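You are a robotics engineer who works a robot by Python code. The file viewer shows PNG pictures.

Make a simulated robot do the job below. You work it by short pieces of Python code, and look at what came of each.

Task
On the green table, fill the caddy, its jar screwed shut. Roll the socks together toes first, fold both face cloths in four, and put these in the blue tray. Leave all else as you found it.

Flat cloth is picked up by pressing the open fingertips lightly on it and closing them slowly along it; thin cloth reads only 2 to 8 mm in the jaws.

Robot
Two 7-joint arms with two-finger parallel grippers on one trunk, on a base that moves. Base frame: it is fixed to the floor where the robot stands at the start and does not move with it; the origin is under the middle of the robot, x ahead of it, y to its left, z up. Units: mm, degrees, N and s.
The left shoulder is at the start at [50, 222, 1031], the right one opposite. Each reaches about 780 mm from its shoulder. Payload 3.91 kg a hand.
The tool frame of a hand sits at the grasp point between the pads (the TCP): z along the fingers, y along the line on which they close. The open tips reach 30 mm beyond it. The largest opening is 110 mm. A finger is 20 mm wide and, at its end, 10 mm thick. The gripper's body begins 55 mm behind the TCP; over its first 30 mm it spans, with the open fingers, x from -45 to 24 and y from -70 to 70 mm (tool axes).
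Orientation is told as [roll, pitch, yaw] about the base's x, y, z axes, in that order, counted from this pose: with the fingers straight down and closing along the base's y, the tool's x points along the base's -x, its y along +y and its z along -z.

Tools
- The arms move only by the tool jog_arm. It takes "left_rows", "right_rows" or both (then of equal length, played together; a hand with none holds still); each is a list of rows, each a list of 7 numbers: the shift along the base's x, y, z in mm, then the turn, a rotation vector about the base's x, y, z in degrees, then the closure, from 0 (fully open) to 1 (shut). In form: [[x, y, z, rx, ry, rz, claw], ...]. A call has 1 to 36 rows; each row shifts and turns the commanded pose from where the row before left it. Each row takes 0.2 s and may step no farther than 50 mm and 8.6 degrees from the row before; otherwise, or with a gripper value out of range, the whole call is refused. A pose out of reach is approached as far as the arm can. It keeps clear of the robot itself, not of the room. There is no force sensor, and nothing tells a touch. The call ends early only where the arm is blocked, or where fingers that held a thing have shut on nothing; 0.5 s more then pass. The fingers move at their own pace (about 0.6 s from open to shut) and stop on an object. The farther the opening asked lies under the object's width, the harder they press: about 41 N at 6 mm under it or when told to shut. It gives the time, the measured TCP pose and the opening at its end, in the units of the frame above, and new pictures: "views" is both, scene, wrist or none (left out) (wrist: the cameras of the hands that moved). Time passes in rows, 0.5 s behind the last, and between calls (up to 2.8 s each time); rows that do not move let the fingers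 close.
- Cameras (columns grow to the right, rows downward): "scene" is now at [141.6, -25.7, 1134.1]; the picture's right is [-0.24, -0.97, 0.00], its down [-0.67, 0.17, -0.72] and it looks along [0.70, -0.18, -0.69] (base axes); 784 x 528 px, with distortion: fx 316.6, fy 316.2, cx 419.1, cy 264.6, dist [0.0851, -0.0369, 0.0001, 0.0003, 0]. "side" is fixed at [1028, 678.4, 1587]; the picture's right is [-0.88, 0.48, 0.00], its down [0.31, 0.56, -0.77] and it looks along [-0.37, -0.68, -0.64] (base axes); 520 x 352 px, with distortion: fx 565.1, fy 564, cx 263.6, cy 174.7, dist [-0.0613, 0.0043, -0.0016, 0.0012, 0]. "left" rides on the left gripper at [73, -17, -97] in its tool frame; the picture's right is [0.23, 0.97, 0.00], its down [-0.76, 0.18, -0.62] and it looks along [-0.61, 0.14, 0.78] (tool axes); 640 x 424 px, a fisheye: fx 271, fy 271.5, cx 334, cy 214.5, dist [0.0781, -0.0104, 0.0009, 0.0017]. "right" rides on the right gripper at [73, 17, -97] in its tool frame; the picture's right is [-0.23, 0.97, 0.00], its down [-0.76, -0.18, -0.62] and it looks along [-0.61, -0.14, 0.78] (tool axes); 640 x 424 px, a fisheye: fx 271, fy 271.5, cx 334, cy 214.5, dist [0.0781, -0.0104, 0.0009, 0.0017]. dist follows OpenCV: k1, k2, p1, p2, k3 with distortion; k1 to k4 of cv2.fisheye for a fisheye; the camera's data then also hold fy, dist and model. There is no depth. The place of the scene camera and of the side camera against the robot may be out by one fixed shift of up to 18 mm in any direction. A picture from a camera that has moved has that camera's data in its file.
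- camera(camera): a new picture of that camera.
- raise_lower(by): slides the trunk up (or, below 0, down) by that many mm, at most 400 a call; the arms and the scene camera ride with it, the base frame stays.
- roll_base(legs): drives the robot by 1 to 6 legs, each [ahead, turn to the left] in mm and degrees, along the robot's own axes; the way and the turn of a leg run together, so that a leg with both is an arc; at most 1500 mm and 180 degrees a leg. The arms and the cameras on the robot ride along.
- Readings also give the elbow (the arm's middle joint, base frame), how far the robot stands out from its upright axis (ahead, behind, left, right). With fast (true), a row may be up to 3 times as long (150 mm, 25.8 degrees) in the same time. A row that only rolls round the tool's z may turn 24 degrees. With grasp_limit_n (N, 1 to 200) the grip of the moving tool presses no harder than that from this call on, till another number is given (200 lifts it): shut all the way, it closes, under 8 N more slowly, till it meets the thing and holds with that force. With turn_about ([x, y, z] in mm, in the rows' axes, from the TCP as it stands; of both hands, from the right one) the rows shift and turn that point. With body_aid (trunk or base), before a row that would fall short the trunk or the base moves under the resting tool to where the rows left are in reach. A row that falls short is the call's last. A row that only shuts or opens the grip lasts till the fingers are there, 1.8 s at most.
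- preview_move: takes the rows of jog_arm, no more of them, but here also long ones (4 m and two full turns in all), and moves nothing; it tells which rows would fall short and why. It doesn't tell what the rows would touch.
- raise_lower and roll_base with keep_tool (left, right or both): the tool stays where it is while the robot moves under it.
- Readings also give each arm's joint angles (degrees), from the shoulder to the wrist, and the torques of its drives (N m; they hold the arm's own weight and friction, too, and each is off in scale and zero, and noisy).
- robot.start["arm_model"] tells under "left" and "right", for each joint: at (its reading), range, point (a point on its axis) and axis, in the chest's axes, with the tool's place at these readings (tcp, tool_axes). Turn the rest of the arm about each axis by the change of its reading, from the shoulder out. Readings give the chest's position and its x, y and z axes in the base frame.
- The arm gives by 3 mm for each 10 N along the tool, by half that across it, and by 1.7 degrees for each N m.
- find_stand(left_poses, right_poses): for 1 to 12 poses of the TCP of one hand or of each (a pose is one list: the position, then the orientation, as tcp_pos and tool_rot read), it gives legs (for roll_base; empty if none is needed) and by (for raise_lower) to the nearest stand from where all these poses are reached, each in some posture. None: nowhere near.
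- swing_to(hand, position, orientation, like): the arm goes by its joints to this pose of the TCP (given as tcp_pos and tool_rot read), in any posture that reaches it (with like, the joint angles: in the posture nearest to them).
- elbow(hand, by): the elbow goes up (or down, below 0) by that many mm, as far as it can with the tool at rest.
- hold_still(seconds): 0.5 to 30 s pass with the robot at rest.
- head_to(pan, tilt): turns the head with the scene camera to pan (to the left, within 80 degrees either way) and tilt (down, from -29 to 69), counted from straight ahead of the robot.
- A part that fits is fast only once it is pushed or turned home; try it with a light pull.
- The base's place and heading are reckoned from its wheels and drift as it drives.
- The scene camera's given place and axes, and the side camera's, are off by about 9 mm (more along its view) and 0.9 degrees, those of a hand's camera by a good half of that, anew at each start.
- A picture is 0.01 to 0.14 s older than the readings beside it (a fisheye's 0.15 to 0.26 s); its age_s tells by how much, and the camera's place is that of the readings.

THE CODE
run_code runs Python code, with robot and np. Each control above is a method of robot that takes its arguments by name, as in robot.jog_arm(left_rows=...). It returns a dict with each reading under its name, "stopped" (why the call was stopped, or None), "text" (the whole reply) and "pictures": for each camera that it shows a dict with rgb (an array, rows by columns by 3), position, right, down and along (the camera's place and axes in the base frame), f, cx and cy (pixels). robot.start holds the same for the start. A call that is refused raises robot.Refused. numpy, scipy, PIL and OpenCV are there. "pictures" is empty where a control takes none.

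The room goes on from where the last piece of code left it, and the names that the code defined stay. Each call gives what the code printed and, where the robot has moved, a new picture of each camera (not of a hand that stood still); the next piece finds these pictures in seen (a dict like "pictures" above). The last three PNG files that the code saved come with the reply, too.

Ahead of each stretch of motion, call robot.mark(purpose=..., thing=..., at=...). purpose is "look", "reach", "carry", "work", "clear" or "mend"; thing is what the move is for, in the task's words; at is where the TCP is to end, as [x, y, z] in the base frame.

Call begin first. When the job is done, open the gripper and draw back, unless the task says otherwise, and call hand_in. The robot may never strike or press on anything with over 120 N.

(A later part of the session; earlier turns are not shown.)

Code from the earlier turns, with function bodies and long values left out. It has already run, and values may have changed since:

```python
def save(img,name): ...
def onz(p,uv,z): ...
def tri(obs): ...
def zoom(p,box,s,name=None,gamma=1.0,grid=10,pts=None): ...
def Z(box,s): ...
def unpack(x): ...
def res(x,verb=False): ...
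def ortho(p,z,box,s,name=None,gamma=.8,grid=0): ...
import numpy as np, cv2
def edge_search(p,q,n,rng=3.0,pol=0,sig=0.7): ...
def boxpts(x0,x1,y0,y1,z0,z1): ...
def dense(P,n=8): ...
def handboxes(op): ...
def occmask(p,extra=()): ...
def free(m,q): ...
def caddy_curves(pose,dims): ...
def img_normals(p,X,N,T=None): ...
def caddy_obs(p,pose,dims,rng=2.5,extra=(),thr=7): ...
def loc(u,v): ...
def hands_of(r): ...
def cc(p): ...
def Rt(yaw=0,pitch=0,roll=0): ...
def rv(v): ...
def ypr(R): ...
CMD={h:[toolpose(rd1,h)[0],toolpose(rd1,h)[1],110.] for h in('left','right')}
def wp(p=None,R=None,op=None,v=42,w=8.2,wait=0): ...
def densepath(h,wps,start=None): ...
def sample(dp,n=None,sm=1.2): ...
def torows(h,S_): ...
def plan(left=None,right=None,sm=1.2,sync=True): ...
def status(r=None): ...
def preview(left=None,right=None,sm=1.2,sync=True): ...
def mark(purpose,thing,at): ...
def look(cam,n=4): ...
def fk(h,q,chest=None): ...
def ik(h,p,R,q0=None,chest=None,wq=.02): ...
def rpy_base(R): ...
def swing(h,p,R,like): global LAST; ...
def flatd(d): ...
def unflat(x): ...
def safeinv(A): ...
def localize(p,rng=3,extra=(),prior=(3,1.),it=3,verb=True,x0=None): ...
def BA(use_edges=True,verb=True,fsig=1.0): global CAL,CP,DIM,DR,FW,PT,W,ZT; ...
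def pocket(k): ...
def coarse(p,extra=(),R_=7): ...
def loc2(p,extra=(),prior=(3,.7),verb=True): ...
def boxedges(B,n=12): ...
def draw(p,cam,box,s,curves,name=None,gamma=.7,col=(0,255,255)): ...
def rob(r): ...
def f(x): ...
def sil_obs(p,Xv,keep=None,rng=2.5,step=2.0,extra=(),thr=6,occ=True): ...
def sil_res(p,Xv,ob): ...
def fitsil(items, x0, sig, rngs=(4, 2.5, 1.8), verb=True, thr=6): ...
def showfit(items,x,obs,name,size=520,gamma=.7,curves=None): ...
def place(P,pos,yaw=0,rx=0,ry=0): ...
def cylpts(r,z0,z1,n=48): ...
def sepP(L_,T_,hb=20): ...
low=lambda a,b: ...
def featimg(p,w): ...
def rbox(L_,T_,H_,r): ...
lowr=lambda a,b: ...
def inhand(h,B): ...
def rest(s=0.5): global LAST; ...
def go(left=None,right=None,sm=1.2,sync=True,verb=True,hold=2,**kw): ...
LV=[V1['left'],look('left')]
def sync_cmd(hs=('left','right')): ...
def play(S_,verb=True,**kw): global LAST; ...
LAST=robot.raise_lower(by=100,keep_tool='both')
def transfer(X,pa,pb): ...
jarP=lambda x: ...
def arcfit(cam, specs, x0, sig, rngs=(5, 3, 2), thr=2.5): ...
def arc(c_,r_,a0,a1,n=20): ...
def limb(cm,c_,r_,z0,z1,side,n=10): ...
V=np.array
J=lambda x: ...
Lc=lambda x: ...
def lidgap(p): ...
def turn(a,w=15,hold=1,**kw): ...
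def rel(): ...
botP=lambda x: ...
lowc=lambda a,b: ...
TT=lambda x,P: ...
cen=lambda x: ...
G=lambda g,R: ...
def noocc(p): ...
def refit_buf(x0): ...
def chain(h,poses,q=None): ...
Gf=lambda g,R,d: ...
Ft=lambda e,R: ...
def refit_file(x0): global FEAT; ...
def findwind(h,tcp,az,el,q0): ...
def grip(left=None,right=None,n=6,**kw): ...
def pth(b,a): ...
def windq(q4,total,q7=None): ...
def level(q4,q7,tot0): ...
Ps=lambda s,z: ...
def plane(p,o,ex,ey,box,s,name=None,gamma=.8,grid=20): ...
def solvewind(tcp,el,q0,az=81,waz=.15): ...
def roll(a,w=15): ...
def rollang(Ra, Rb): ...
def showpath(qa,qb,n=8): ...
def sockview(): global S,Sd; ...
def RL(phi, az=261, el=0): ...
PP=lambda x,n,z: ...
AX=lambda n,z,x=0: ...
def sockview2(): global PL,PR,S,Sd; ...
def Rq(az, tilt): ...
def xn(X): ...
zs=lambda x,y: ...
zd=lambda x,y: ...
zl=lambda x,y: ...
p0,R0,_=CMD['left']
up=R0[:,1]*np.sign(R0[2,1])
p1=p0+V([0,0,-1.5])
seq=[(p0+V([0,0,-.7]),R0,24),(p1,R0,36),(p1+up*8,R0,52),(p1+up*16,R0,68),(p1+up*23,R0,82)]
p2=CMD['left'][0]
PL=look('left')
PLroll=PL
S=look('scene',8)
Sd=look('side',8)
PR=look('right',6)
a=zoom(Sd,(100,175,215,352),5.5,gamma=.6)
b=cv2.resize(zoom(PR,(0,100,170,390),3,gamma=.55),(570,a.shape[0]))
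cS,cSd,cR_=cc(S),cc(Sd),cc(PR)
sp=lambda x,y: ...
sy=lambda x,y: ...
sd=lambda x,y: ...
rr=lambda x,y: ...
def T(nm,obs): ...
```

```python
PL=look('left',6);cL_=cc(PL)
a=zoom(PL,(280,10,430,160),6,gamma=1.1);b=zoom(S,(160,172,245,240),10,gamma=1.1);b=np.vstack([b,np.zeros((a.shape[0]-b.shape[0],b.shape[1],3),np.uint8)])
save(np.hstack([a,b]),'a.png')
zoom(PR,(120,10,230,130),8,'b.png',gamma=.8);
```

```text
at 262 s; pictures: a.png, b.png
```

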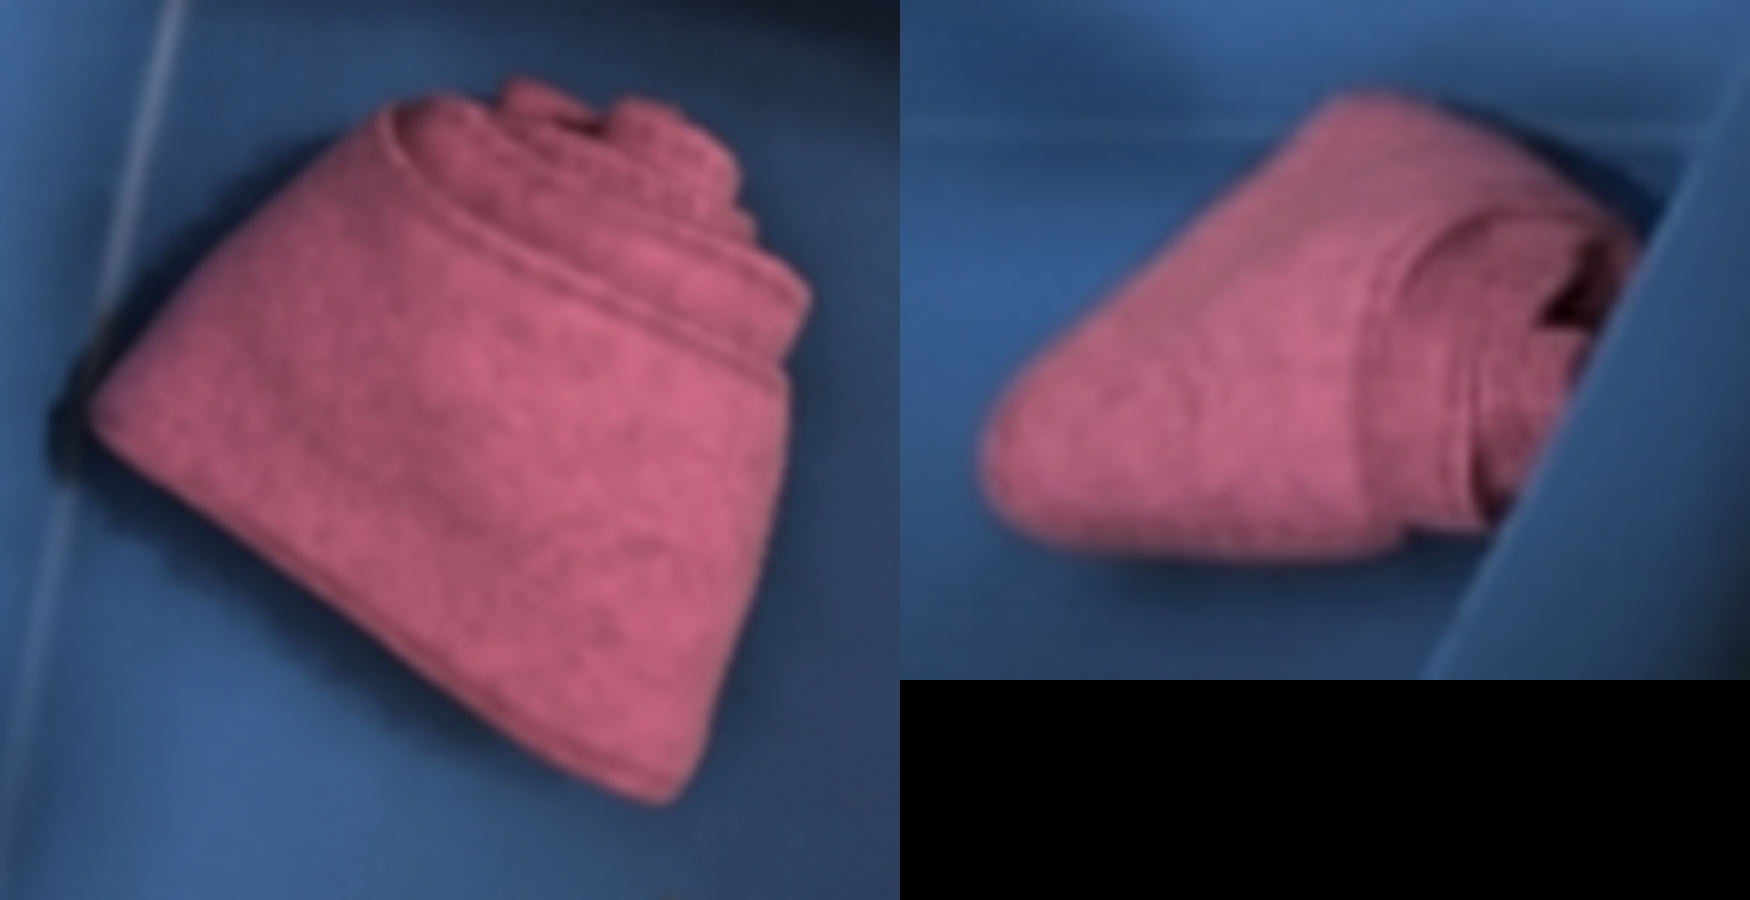

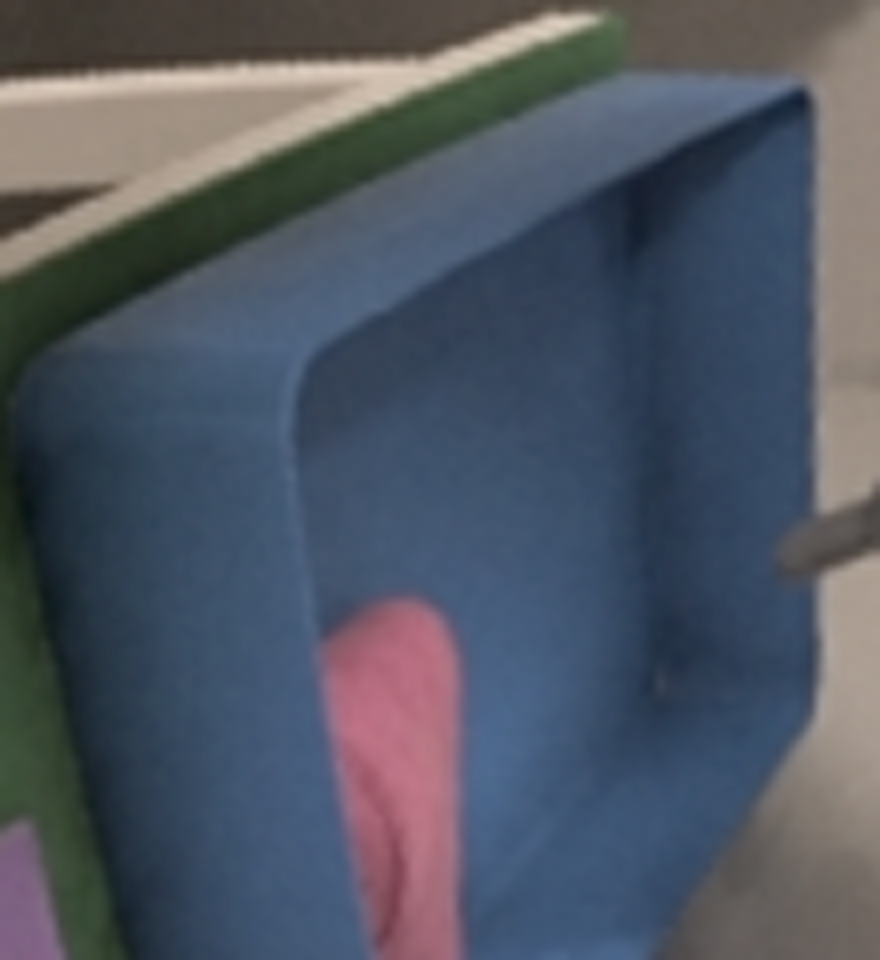

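```python
zl=lambda x,y:(280+(x+.5)/6-.5,10+(y+.5)/6-.5); zs=lambda x,y:(160+(x-900+.5)/10-.5,172+(y+.5)/10-.5)
T('near corner',[(cL_,zl(668,797)),(cS,zs(985,470))]);T('far corner',[(cL_,zl(92,415)),(cS,zs(1375,95))])
def curvematch(pa,A,pb,B):
    B=np.array(B,float);Bd=np.vstack([np.linspace(B[i],B[i+1],20) for i in range(len(B)-1)])
    for a in A:
        best=min(((np.abs(e).sum(),X) for X,e in (tri([(pa,a),(pb,b)]) for b in Bd)),key=lambda t:t[0]);print(best[1].round(0),round(best[0],1))
curvematch(cL_,[zl(*p) for p in[(385,120),(410,175),(470,225),(560,275),(660,320),(770,375)]],cS,[zs(*p) for p in[(1620,225),(1560,210),(1490,215),(1420,250),(1385,310),(1365,400),(1365,470),(1400,530)]])
curvematch(cL_,[zl(*p) for p in[(180,485),(300,570),(420,655),(540,745)]],cS,[zs(*p) for p in[(1375,92),(1320,110),(1270,165),(1150,265),(1030,365),(985,430)]])
```

```text
near corner [804.2 545.4 790.7] [[-0.6, -1.5], [-0.9, 0.4]]
far corner [911.5 517.5 788.5] [[0.4, 0.4], [0.2, -0.2]]
[874. 462. 789.] 0.0
[864. 470. 799.] 0.2
[852. 475. 804.] 0.0
[838. 479. 803.] 0.3
[824. 481. 797.] 0.4
[810. 483. 782.] 0.0
[892. 524. 793.] 0.0
[868. 531. 793.] 0.1
[845. 538. 794.] 0.8
[824. 545. 794.] 0.3
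at 262 s; pictures: none, as the robot has not moved
```

```python
RN=rv([0,-12,0])@Rt(88);zN=RN[:,2]
tip=lambda u,v,z: V([u,v,z])-30*zN
Lw=[wp(tip(783,528,835),RN,4,v=35),wp(tip(784,527,773),v=22),wp(tip(820,525,773),v=12),wp(tip(851,523,776),v=9)]
r=preview(Lw)
if 'every row' in r['text']:
    mark('work','sock roll (firm it against the tray wall)',Lw[-1]['p']);go(Lw,sm=.8,hold=0)
    mark('clear','sock roll',(770,480,925))
    go([wp(tip(828,524,781),v=10),wp(tip(805,520,840),op=20,v=28),wp((775,480,925),Rt(70),30)],sm=.8)
    S=look('scene');PL=look('left')
    a=ortho(cc(PL),785,(690,950,400,640),3,grid=20);b=zoom(S,(160,162,255,240),10,gamma=1);save(np.hstack([a[:780],b[:780]]),'a.png')
```

```text
13 rows: every row is in reach
L [846.3 524.  806.9] ypr [ 88.1  -0.2 -11.8] op 3.4 | err [1.6 1.  1.6] [-0.2  0.2  0.1] | q [74, 44, -89, 44, -90, 63, -93] tq [11.93, 2.12, 6.11, -0.15, 0.16, -0.09, -0.1]
R [ 652.9   90.8 1088.7] ypr [-10.2 -23.   94.2] op 30.0 | err [-0.  -0.5  0.3] [-0.1  0.  -0.1] | q [85, 52, -95, 122, 36, 15, 113] tq [9.22, 0.48, 5.79, 1.4, 0.23, 0.73, -0.05]
t 265.7 chest [ 263.4   84.2 1130.1] stopped: None
L [776.5 480.4 926.6] ypr [70.  -0.1  0.1] op 29.6 | err [1.5 0.4 1.6] [0.1 0.1 0. ] | q [90, 56, -92, 73, -90, 88, -94] tq [11.14, 0.82, 8.14, 0.39, 0.09, 0.18, 0.02]
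R [ 652.9   90.8 1088.7] ypr [-10.2 -23.   94.2] op 30.0 | err [-0.  -0.5  0.3] [-0.1  0.  -0.1] | q [85, 52, -95, 122, 36, 15, 113] tq [9.2, 0.7, 5.7, 1.46, 0.23, 0.71, -0.04]
t 268.1 chest [ 263.5   84.2 1129.9] stopped: None
at 268 s; pictures: scene, left, side, a.png
```

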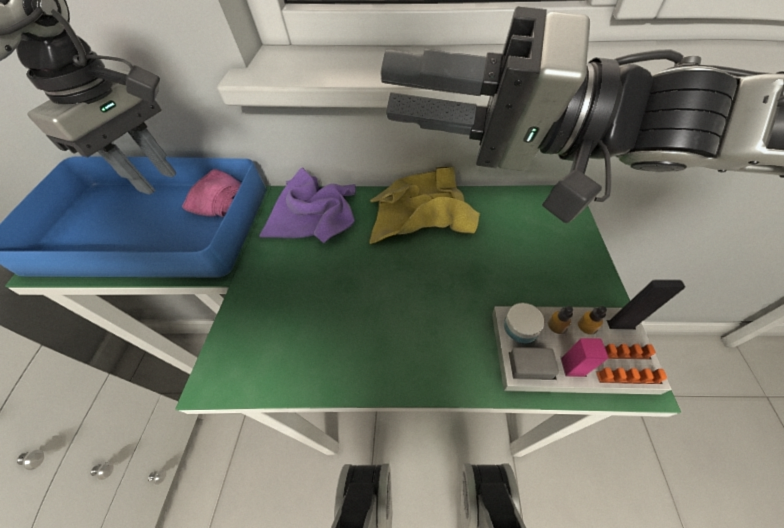

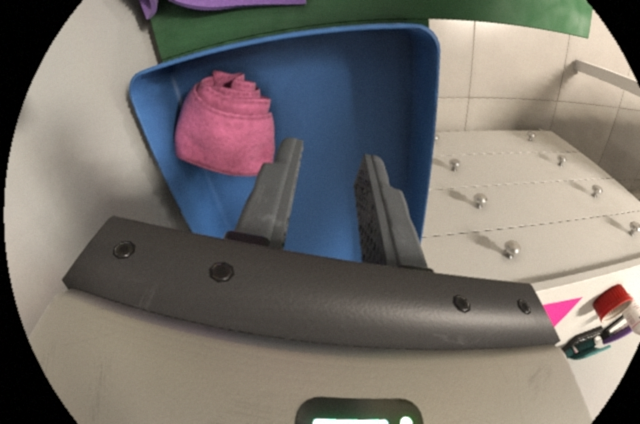

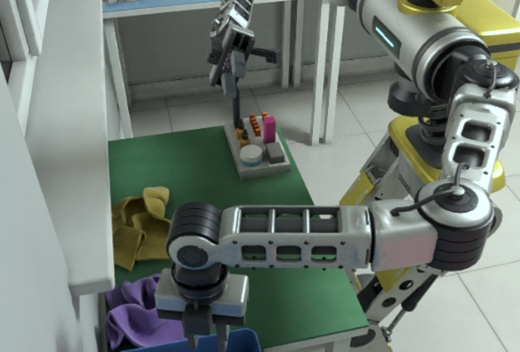

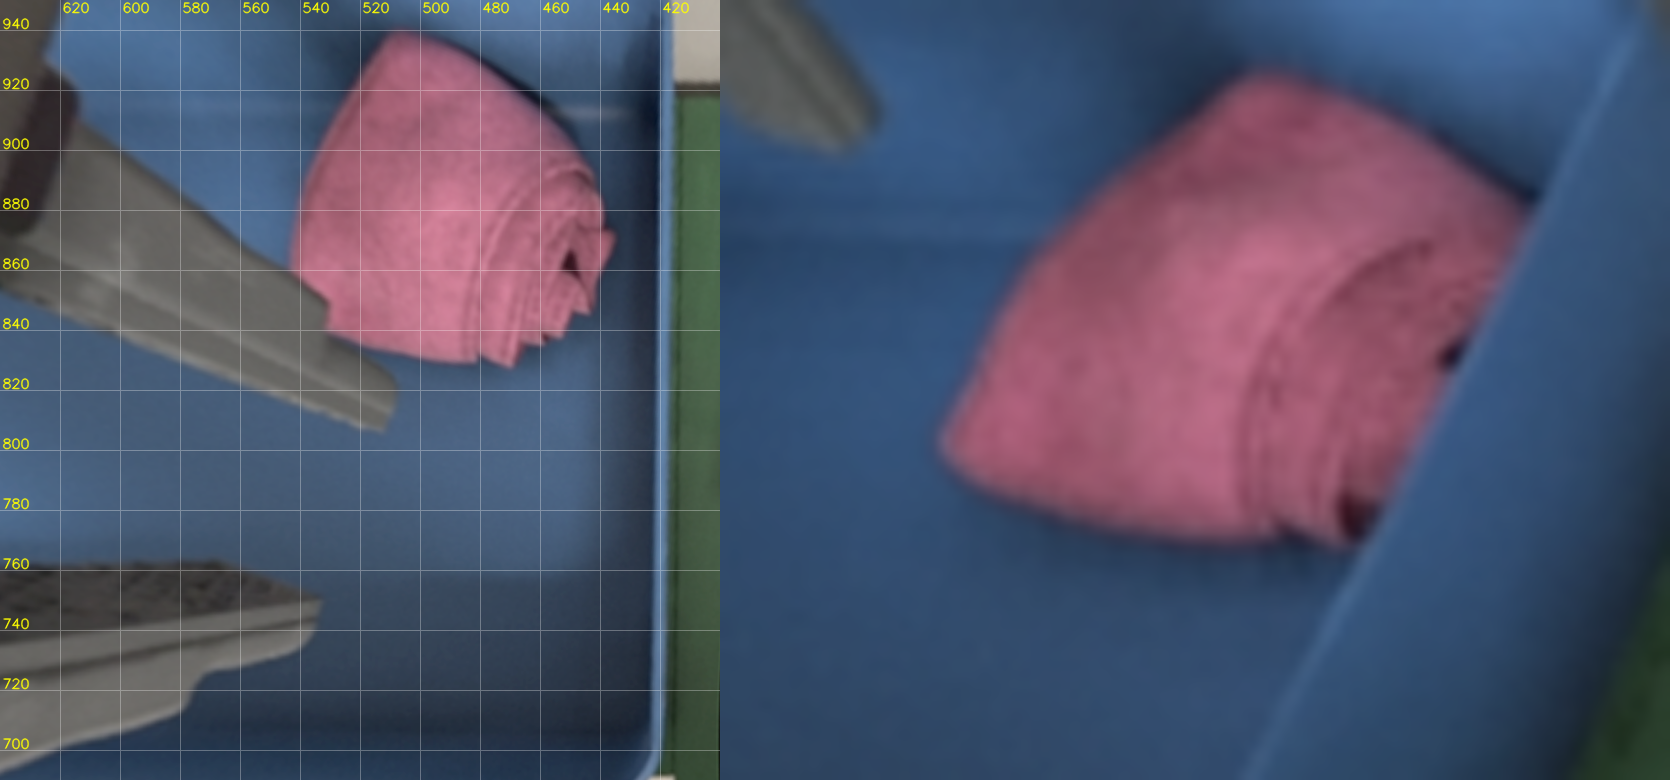

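```python
def dirv(az): return V([np.cos(np.radians(az)),np.sin(np.radians(az)),0])
def Rtilt(az,tau,side):
    # fingers lean toward azimuth az by tau, jaws close in that vertical plane; side=+1: camera on the left of az
    return rv(np.cross([0,0,-1.],dirv(az))*tau)@Rt(az-90*side)
qR=np.array(LAST['right_joint angles'],float)
RP2=Rtilt(10,44,+1);print(RP2[:,2],RP2[:,0])
pre=V([700,255,850.])
q,e=ik('right',pre,RP2,q0=V([85,10,-110,80,-100,50,-20.]));print(q.round(0),e)
showpath(qR,q,6)
chain('right',[((757,266,804),RP2),((700,150,900),Rtilt(35,44,1)),((640,100,1050),Rtilt(45,40,1)),((700,100,900),Rtilt(45,40,1)),((540,100,800),Rtilt(45,40,1))],q)
chain('left',[((797,378,792),Rt(45)),((700,380,900),Rtilt(-45,20,-1)),((640,335,1050),Rtilt(-45,35,-1)),((700,335,900),Rtilt(-45,35,-1)),((540,335,800),Rtilt(-45,35,-1))])
```

```text
[ 0.68  0.12 -0.72] [-0.17  0.98 -0.  ]
[  87.  -18. -116.   81. -136.   72.   17.] 0.013728628050674693
[ 653.   91. 1089.] [0.15 0.99 0.07] 0 elbow [ 512. -360. 1110.]
[ 610.  143. 1052.] [-0.16  0.99 -0.04] -41 elbow [ 553. -315. 1107.]
[569. 174. 984.] [-0.41  0.86 -0.3 ] -82 elbow [ 584. -264. 1106.]
[555. 184. 903.] [-0.46  0.61 -0.64] -122 elbow [ 603. -207. 1105.]
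[583. 187. 836.] [-0.23  0.32 -0.92] -162 elbow [ 611. -147. 1105.]
[644. 205. 813.] [ 0.21  0.13 -0.97] -199 elbow [ 607.  -87. 1107.]
[700. 255. 850.] [ 0.68  0.12 -0.72] -233 elbow [ 591.  -29. 1108.]
[757 266 804] [  78.  -21. -117.   60. -139.   61.    7.] 0.0 elbow [ 577.  -14. 1063.] wrist [627. 243. 941.]
[700 150 900] [  98.   13. -116.  112. -142.   53.    0.] 0.0 elbow [ 607. -186. 1161.] wrist [ 592.   74. 1037.]
[ 640  100 1050] [ 117.   30. -101.  128. -106.   56.  -26.] 0.0 elbow [ 555. -271. 1246.] wrist [ 554.   14. 1195.]
[700 100 900] [  94.   27. -112.  116. -133.   46.  -25.] 0.0 elbow [ 587. -257. 1143.] wrist [ 614.   14. 1045.]
[540 100 800] [  86.   11. -130.  131. -162.   66.   12.] 14.0 elbow [ 608. -180. 1096.] wrist [461.  26. 958.]
[797 378 792] [  76.   41.  -95.   67.  -94.   73. -108.] 0.0 elbow [ 544.  486. 1070.] wrist [797. 378. 982.]
[700 380 900] [ 80.  73. -89. 111. -93.  64. -98.] 0.0 elbow [ 416.  586. 1113.] wrist [ 654.  426. 1079.]
[ 640  335 1050] [ 93.  85. -76. 130. -79.  68. -88.] 0.0 elbow [ 356.  602. 1137.] wrist [ 563.  412. 1206.]
[700 335 900] [ 76.  76. -89. 118. -98.  45. -93.] 0.0 elbow [ 402.  590. 1107.] wrist [ 623.  412. 1056.]
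[540 335 800] [  59.   91. -108.  137. -146.   25.  -65.] 0.0 elbow [ 321.  605. 1117.] wrist [463. 412. 956.]
at 268 s; pictures: none, as the robot has not moved
```

```python
RP2=Rtilt(20,43,+1)
pre=V([690,235,895.])
q,e=ik('right',pre,RP2,q0=V([95,-5,-112,85,-125,55,0.]));print(q.round(0),e)
showpath(qR,q,6)
chain('right',[((757,264,804),RP2)],q)
mark('reach','purple face cloth (right corner)',(757,264,804))
swing('right',pre,RP2,q)
PR=look('right');zoom(PR,(150,0,520,280),3.2,'a.png',gamma=.7);
```

```text
[  96.  -10. -114.   95. -133.   67.   12.] 0.005322857546889309
[ 653.   91. 1089.] [0.15 0.99 0.07] 0 elbow [ 512. -360. 1110.]
[ 603.  139. 1064.] [-0.16  0.99 -0.03] -43 elbow [ 549. -321. 1114.]
[ 559.  166. 1010.] [-0.4   0.87 -0.29] -86 elbow [ 578. -276. 1120.]
[546. 174. 940.] [-0.44  0.65 -0.62] -128 elbow [ 599. -227. 1128.]
[574. 175. 882.] [-0.22  0.39 -0.89] -170 elbow [ 610. -175. 1137.]
[634. 191. 863.] [ 0.2   0.23 -0.95] -210 elbow [ 612. -122. 1146.]
[690. 235. 895.] [ 0.64  0.23 -0.73] -248 elbow [ 604.  -70. 1154.]
[757 264 804] [  82.  -18. -121.   65. -136.   52.    3.] 0.0 elbow [ 588.  -30. 1081.] wrist [635. 220. 943.]
L [776.6 480.4 926.8] ypr [70.1 -0.1 -0. ] op 29.6 | err [1.6 0.4 1.8] [ 0.1 -0.   0.1] | q [89, 56, -92, 73, -90, 88, -93] tq [10.56, 0.1, 7.9, -0.03, 0.04, 0.11, -0.04]
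R [690.2 235.2 895.5] ypr [-70.    0.   42.9] op 30.0 | err [0.2 0.2 0.5] [-0.   0.1  0. ] | q [95, -9, -113, 94, -133, 68, 11] tq [10.82, 0.55, 5.44, -0.42, -0.49, 0.26, -0.1]
t 272.6 chest [ 263.5   84.2 1130.9] stopped: None
at 273 s; pictures: scene, right, side, a.png
```

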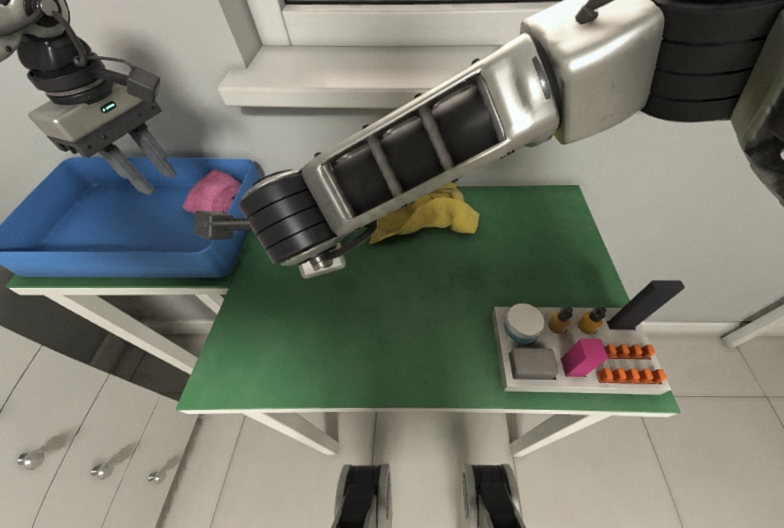

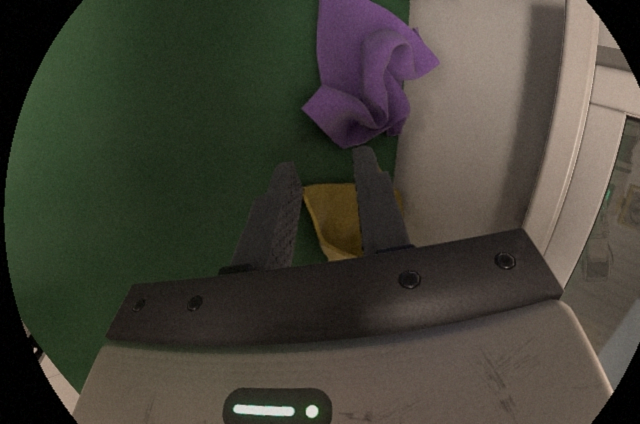

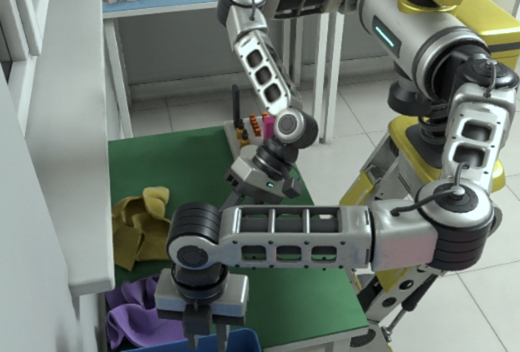

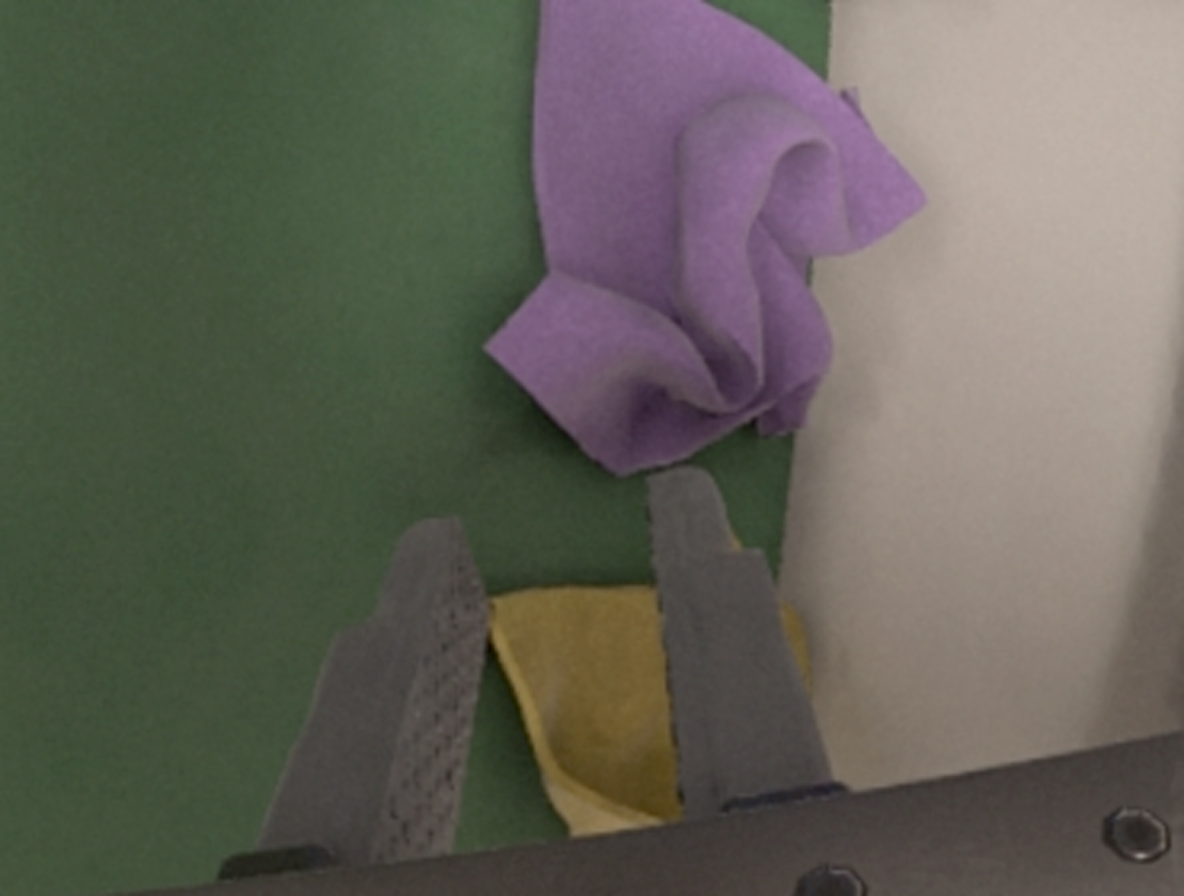

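```python
cR2=cc(PR);zr=lambda x,y:(150+(x+.5)/3.2-.5,(y+.5)/3.2-.5)
P2=T('P2',[(cR2,zr(484,347)),(cS,sp(481,576)),(cSd,sd(566,581))]);T('P2a',[(cR2,zr(552,273)),(cSd,sd(497,656)),(cS,sp(415,512))]);T('P2b',[(cR2,zr(620,474)),(cS,sp(682,428))])
def padpose(tip,R,op=0):  # TCP for closed pad tips at `tip`
    return V(tip)-30*R[:,2]
tipP=V([P2[0],P2[1],0])+21*dirv(12)+[0,0,783]
g=padpose(tipP,RP2);yv=RP2[:,1]*np.sign(RP2[2,1])
op=36
print('TCP',g.round(1),'lower pad tip',(tipP-yv*op/2).round(1),'its heel',(tipP-yv*(op/2+10)).round(1),'upper pad tip',(tipP+yv*op/2).round(1))
Rw=[wp(g-42*dirv(15)+[0,0,14],op=op,v=35),wp(g-22*dirv(12)+[0,0,1],v=15),wp(g,v=10)]
r=preview(right=Rw)
if 'every row' in r['text']:
    go(right=Rw,sm=1.0)
    PR=look('right');zoom(PR,(200,20,480,260),4,'a.png',gamma=.65);
```

```text
P2 [756.5 266.3 781.7] [[-1.1, 3.8], [-1.2, -0.9], [0.1, 0.9]]
P2a [782.4 288.4 778.5] [[-0.5, 1.8], [0.5, 0.7], [-0.4, -0.7]]
P2b [833.2 222.8 757.8] [[-0.3, -0.0], [0.0, -0.2]]
TCP [757.8 263.6 804.9] lower pad tip [764.7 266.1 770.7] its heel [757.8 263.6 763.9] upper pad tip [789.4 275.1 795.3]
8 rows: every row is in reach
L [776.6 480.4 926.8] ypr [70.  -0.1  0.1] op 29.6 | err [1.6 0.4 1.8] [0.1 0.1 0. ] | q [89, 56, -92, 73, -90, 88, -93] tq [10.7, 0.24, 8.0, -0.14, 0.03, 0.12, -0.05]
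R [757.9 263.9 805.2] ypr [-70.1  -0.3  43.2] op 36.1 | err [0.1 0.2 0.3] [-0.2 -0.3 -0.1] | q [81, -18, -120, 65, -137, 52, 3] tq [11.25, -1.71, 4.28, -0.22, -0.51, 0.1, -0.03]
t 275.2 chest [ 263.5   84.2 1130.9] stopped: None
at 275 s; pictures: scene, right, side, a.png
```

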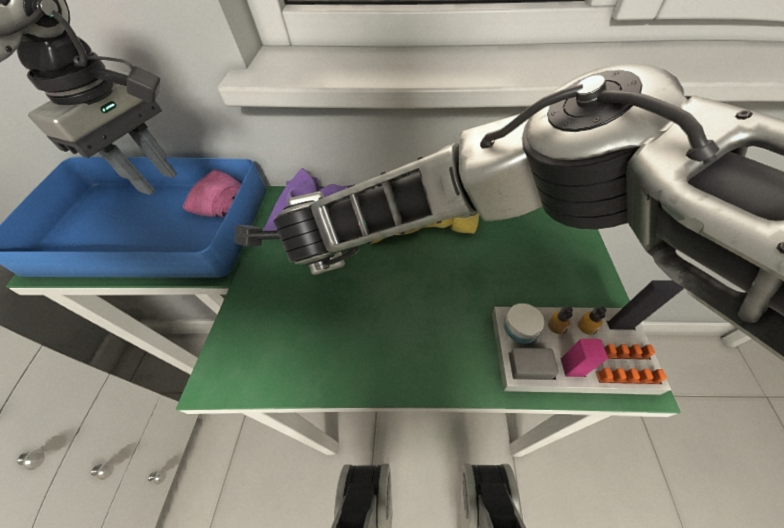

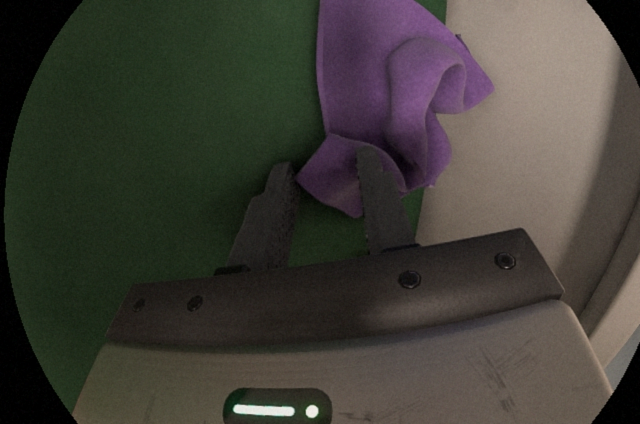

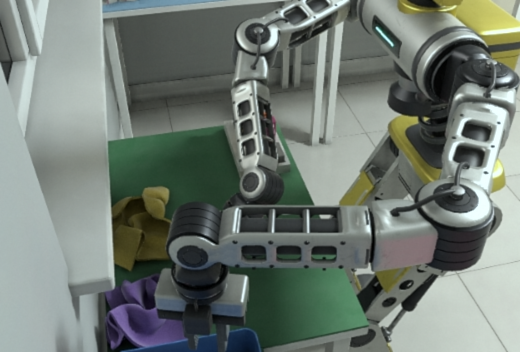

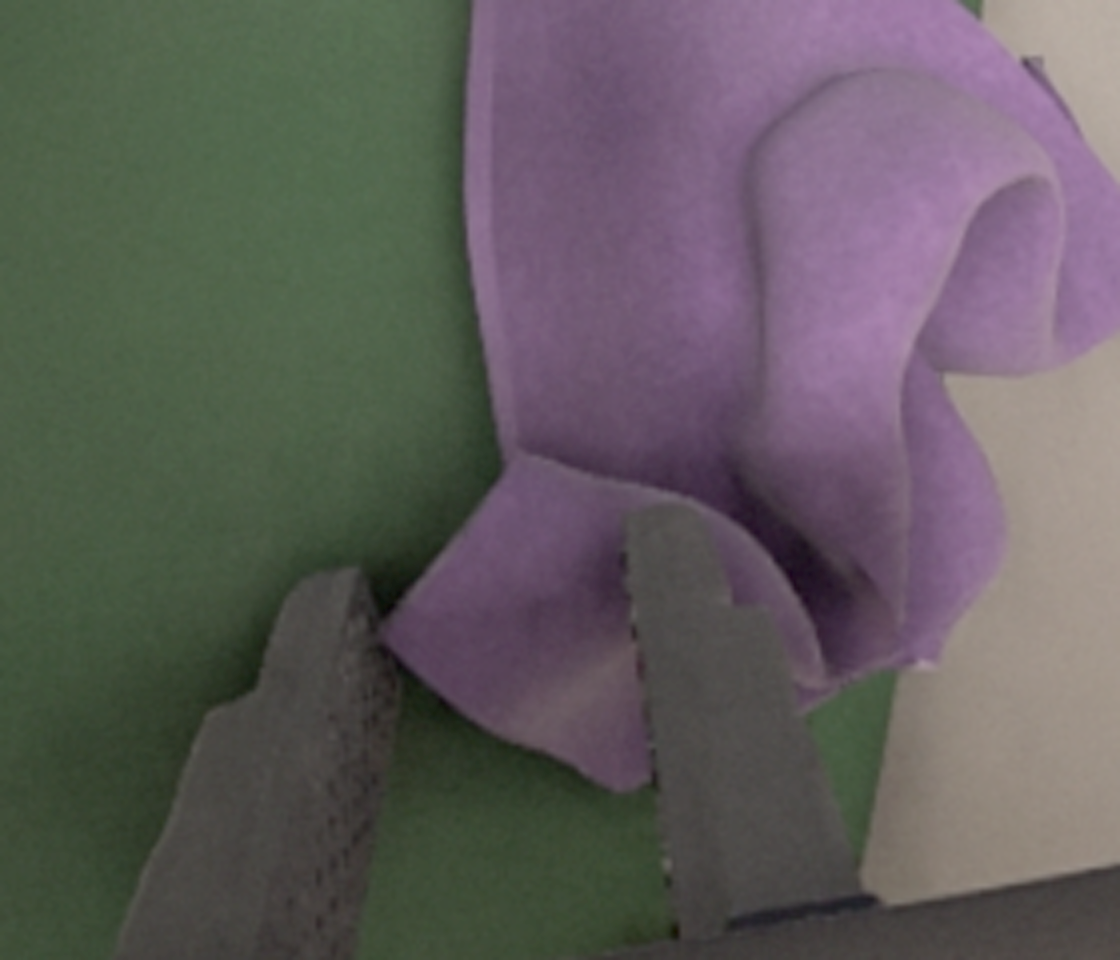

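```python
mark('work','purple face cloth (pinch its right corner)',g)
go(right=[wp(g+4*dirv(15)+[0,0,-1],op=0)],sm=.01,hold=0,grasp_limit_n=25,verb=False)
print(LAST['right_opening'])
if LAST['right_opening']>25 or LAST['right_opening']<0.5: print('check')
status()
PR=look('right');zoom(PR,(200,20,480,260),4,'a.png',gamma=.65);
```

```text
7.6
L [776.6 480.4 926.8] ypr [70.  -0.1  0. ] op 29.6 | err [1.6 0.4 1.8] [ 0.1 -0.  -0. ] | q [89, 56, -92, 73, -90, 88, -93] tq [10.71, 0.19, 7.87, -0.02, 0.02, 0.11, -0.06]
R [761.4 264.3 804. ] ypr [-70.1  -0.1  42.8] op 7.6 | err [-0.2 -0.4  0.1] [-0.2  0.2 -0.1] | q [81, -18, -120, 63, -136, 52, 1] tq [12.06, -0.98, 4.07, -0.03, -0.6, 0.03, 0.0]
t 276.4 chest [ 263.5   84.2 1130.9] stopped: None
at 276 s; pictures: scene, right, side, a.png
```

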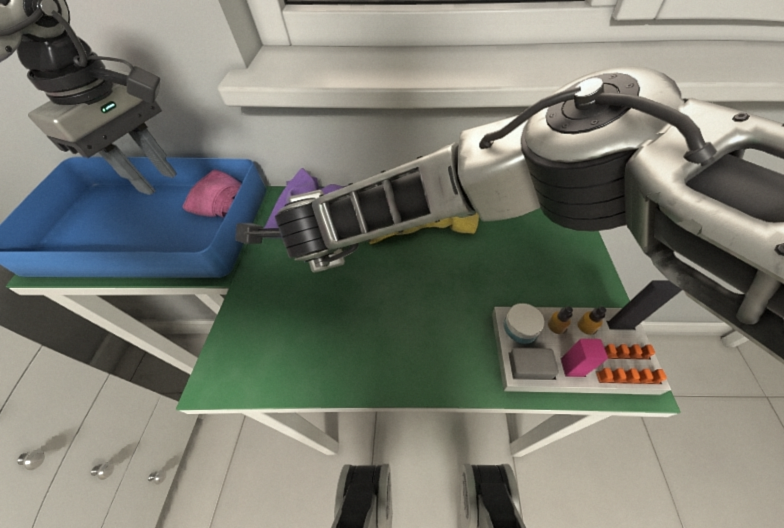

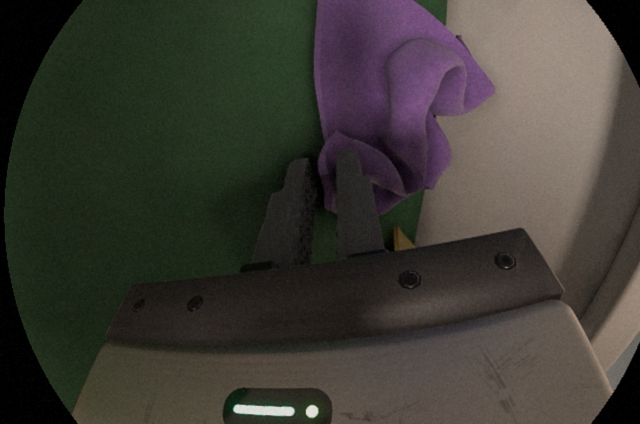

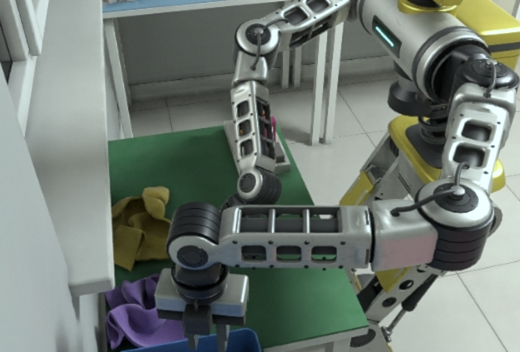

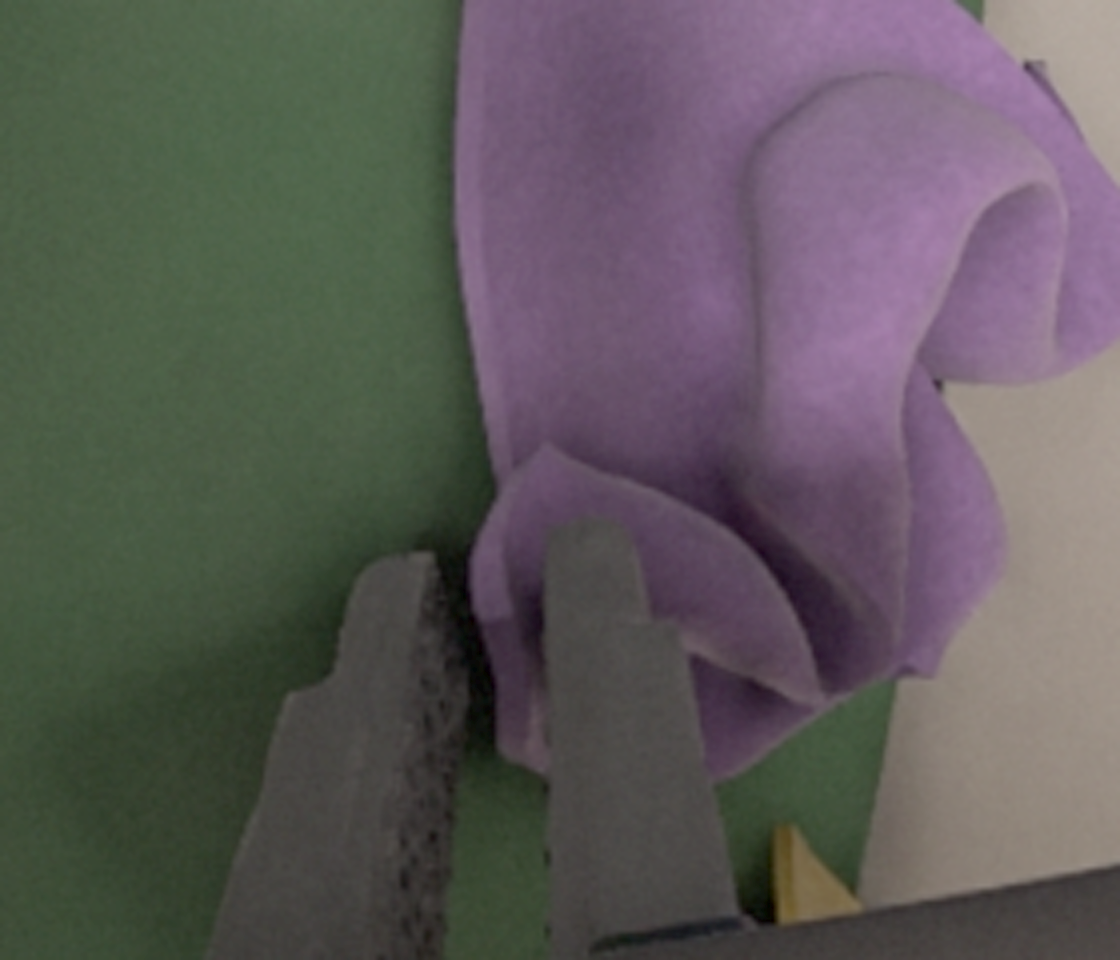

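```python
rest();status()
PR=look('right');zoom(PR,(240,80,420,250),6,'a.png',gamma=.6);
```

```text
L [776.6 480.4 926.8] ypr [70.1 -0.1  0.1] op 29.6 | err [1.6 0.4 1.8] [0.1 0.1 0.1] | q [89, 56, -92, 73, -90, 88, -93] tq [10.92, 0.14, 7.85, 0.08, 0.02, 0.09, -0.03]
R [761.6 264.5 804.2] ypr [-70.1  -0.1  42.8] op 2.7 | err [-0.1 -0.1  0.3] [-0.2  0.2 -0.1] | q [81, -18, -120, 63, -136, 52, 1] tq [11.53, -1.66, 4.37, -0.38, -0.48, 0.04, -0.07]
t 276.9 chest [ 263.5   84.2 1130.9] stopped: None
at 277 s; pictures: scene, right, side, a.png
```

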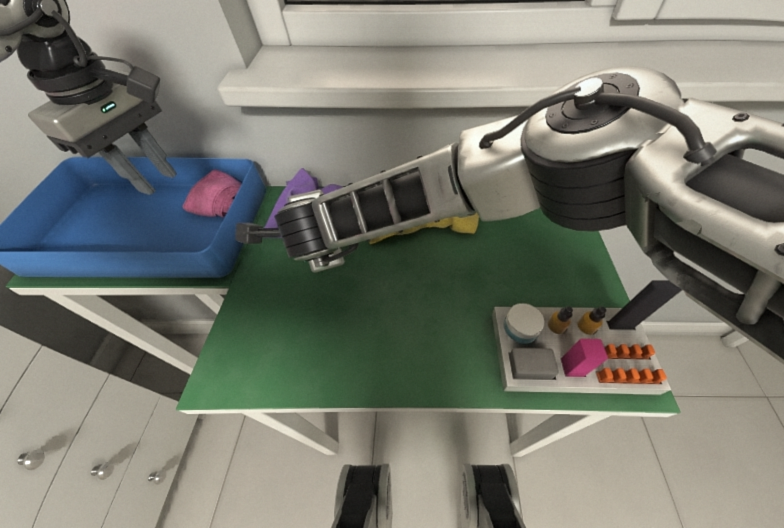

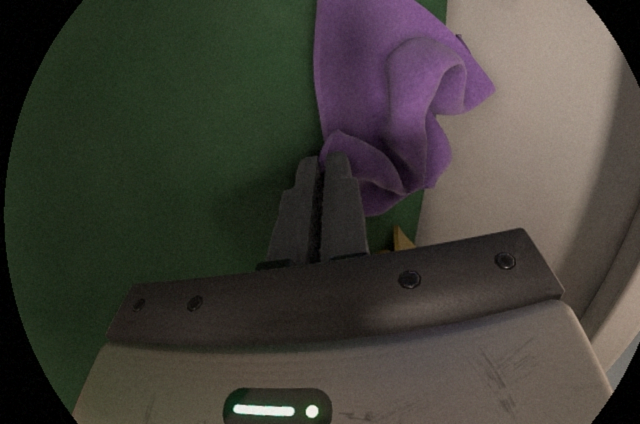

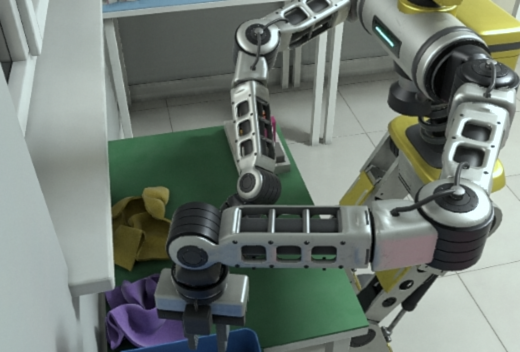

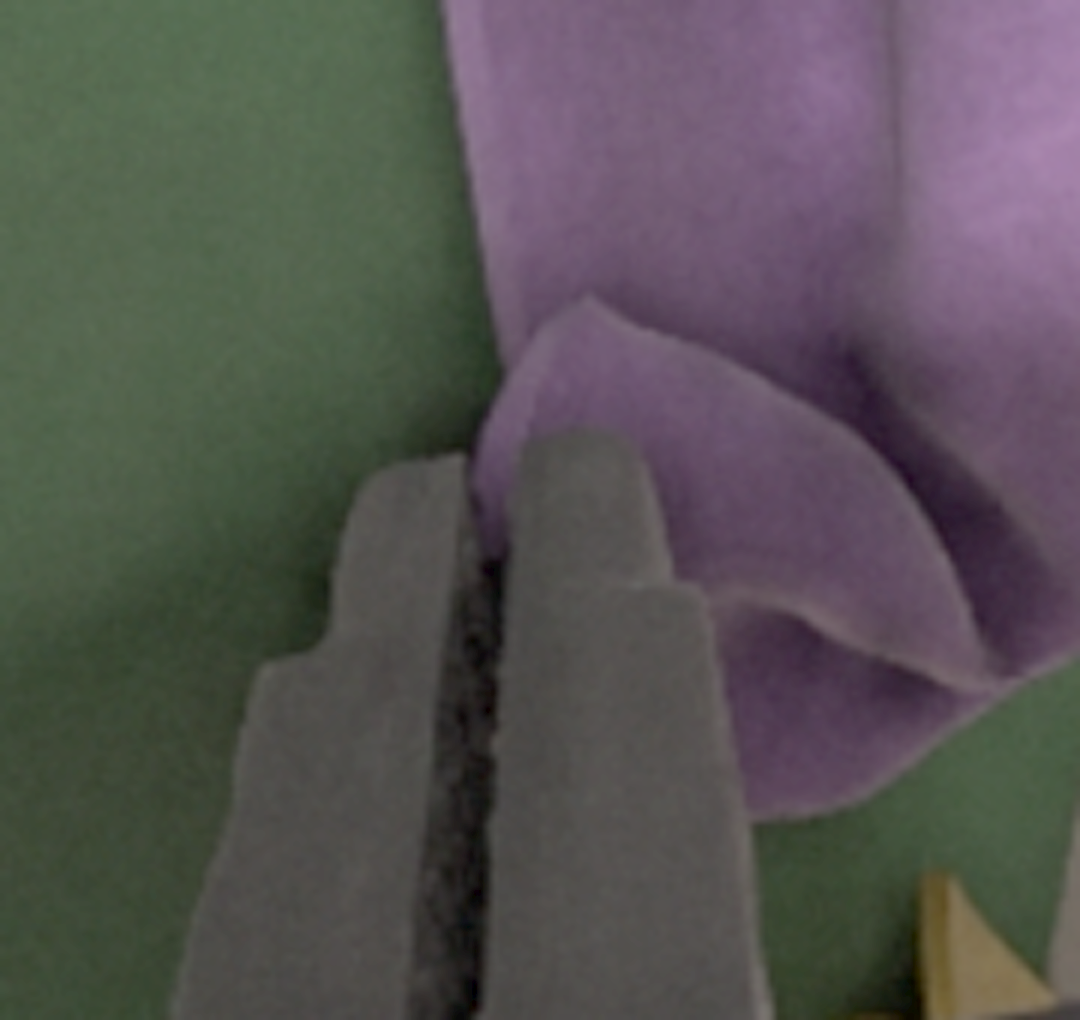

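```python
p0=CMD['right'][0].copy()
Rw=[wp(p0+[-12,-8,18],v=14),wp((705,195,840),Rtilt(32,43,1),v=22)]
Lw=[wp((780,420,905),Rt(55),30,v=25),wp((785,388,868),Rt(45),v=20)]
r=preview(Lw,Rw)
if 'every row' in r['text']:
    mark('work','purple face cloth (unfold its near edge)',Rw[-1]['p']);go(Lw,Rw,sm=1.0,hold=3)
    PR=look('right');PL=look('left');Sd=look('side');S=look('scene')
    zoom(PR,(170,0,520,260),3.4,'a.png',gamma=.65);zoom(PL,(130,0,480,260),3.4,'b.png',gamma=.75)
```

```text
7 rows: every row is in reach
L [786.7 388.7 869.4] ypr [45.1 -0.1  0.3] op 29.6 | err [1.7 0.7 1.4] [0.3 0.1 0.1] | q [83, 47, -93, 76, -93, 81, -106] tq [11.27, 1.0, 8.08, 0.49, 0.03, 0.11, 0.02]
R [704.8 195.  840.4] ypr [-58.3   0.2  43.1] op 2.7 | err [-0.2  0.   0.4] [ 0.2  0.  -0.3] | q [90, 1, -119, 98, -146, 54, 6] tq [11.11, -0.38, 5.31, 0.33, -0.53, 0.1, -0.1]
t 279.0 chest [ 263.5   84.2 1132.5] stopped: None
at 279 s; pictures: scene, right, left, side, a.png, b.png
```

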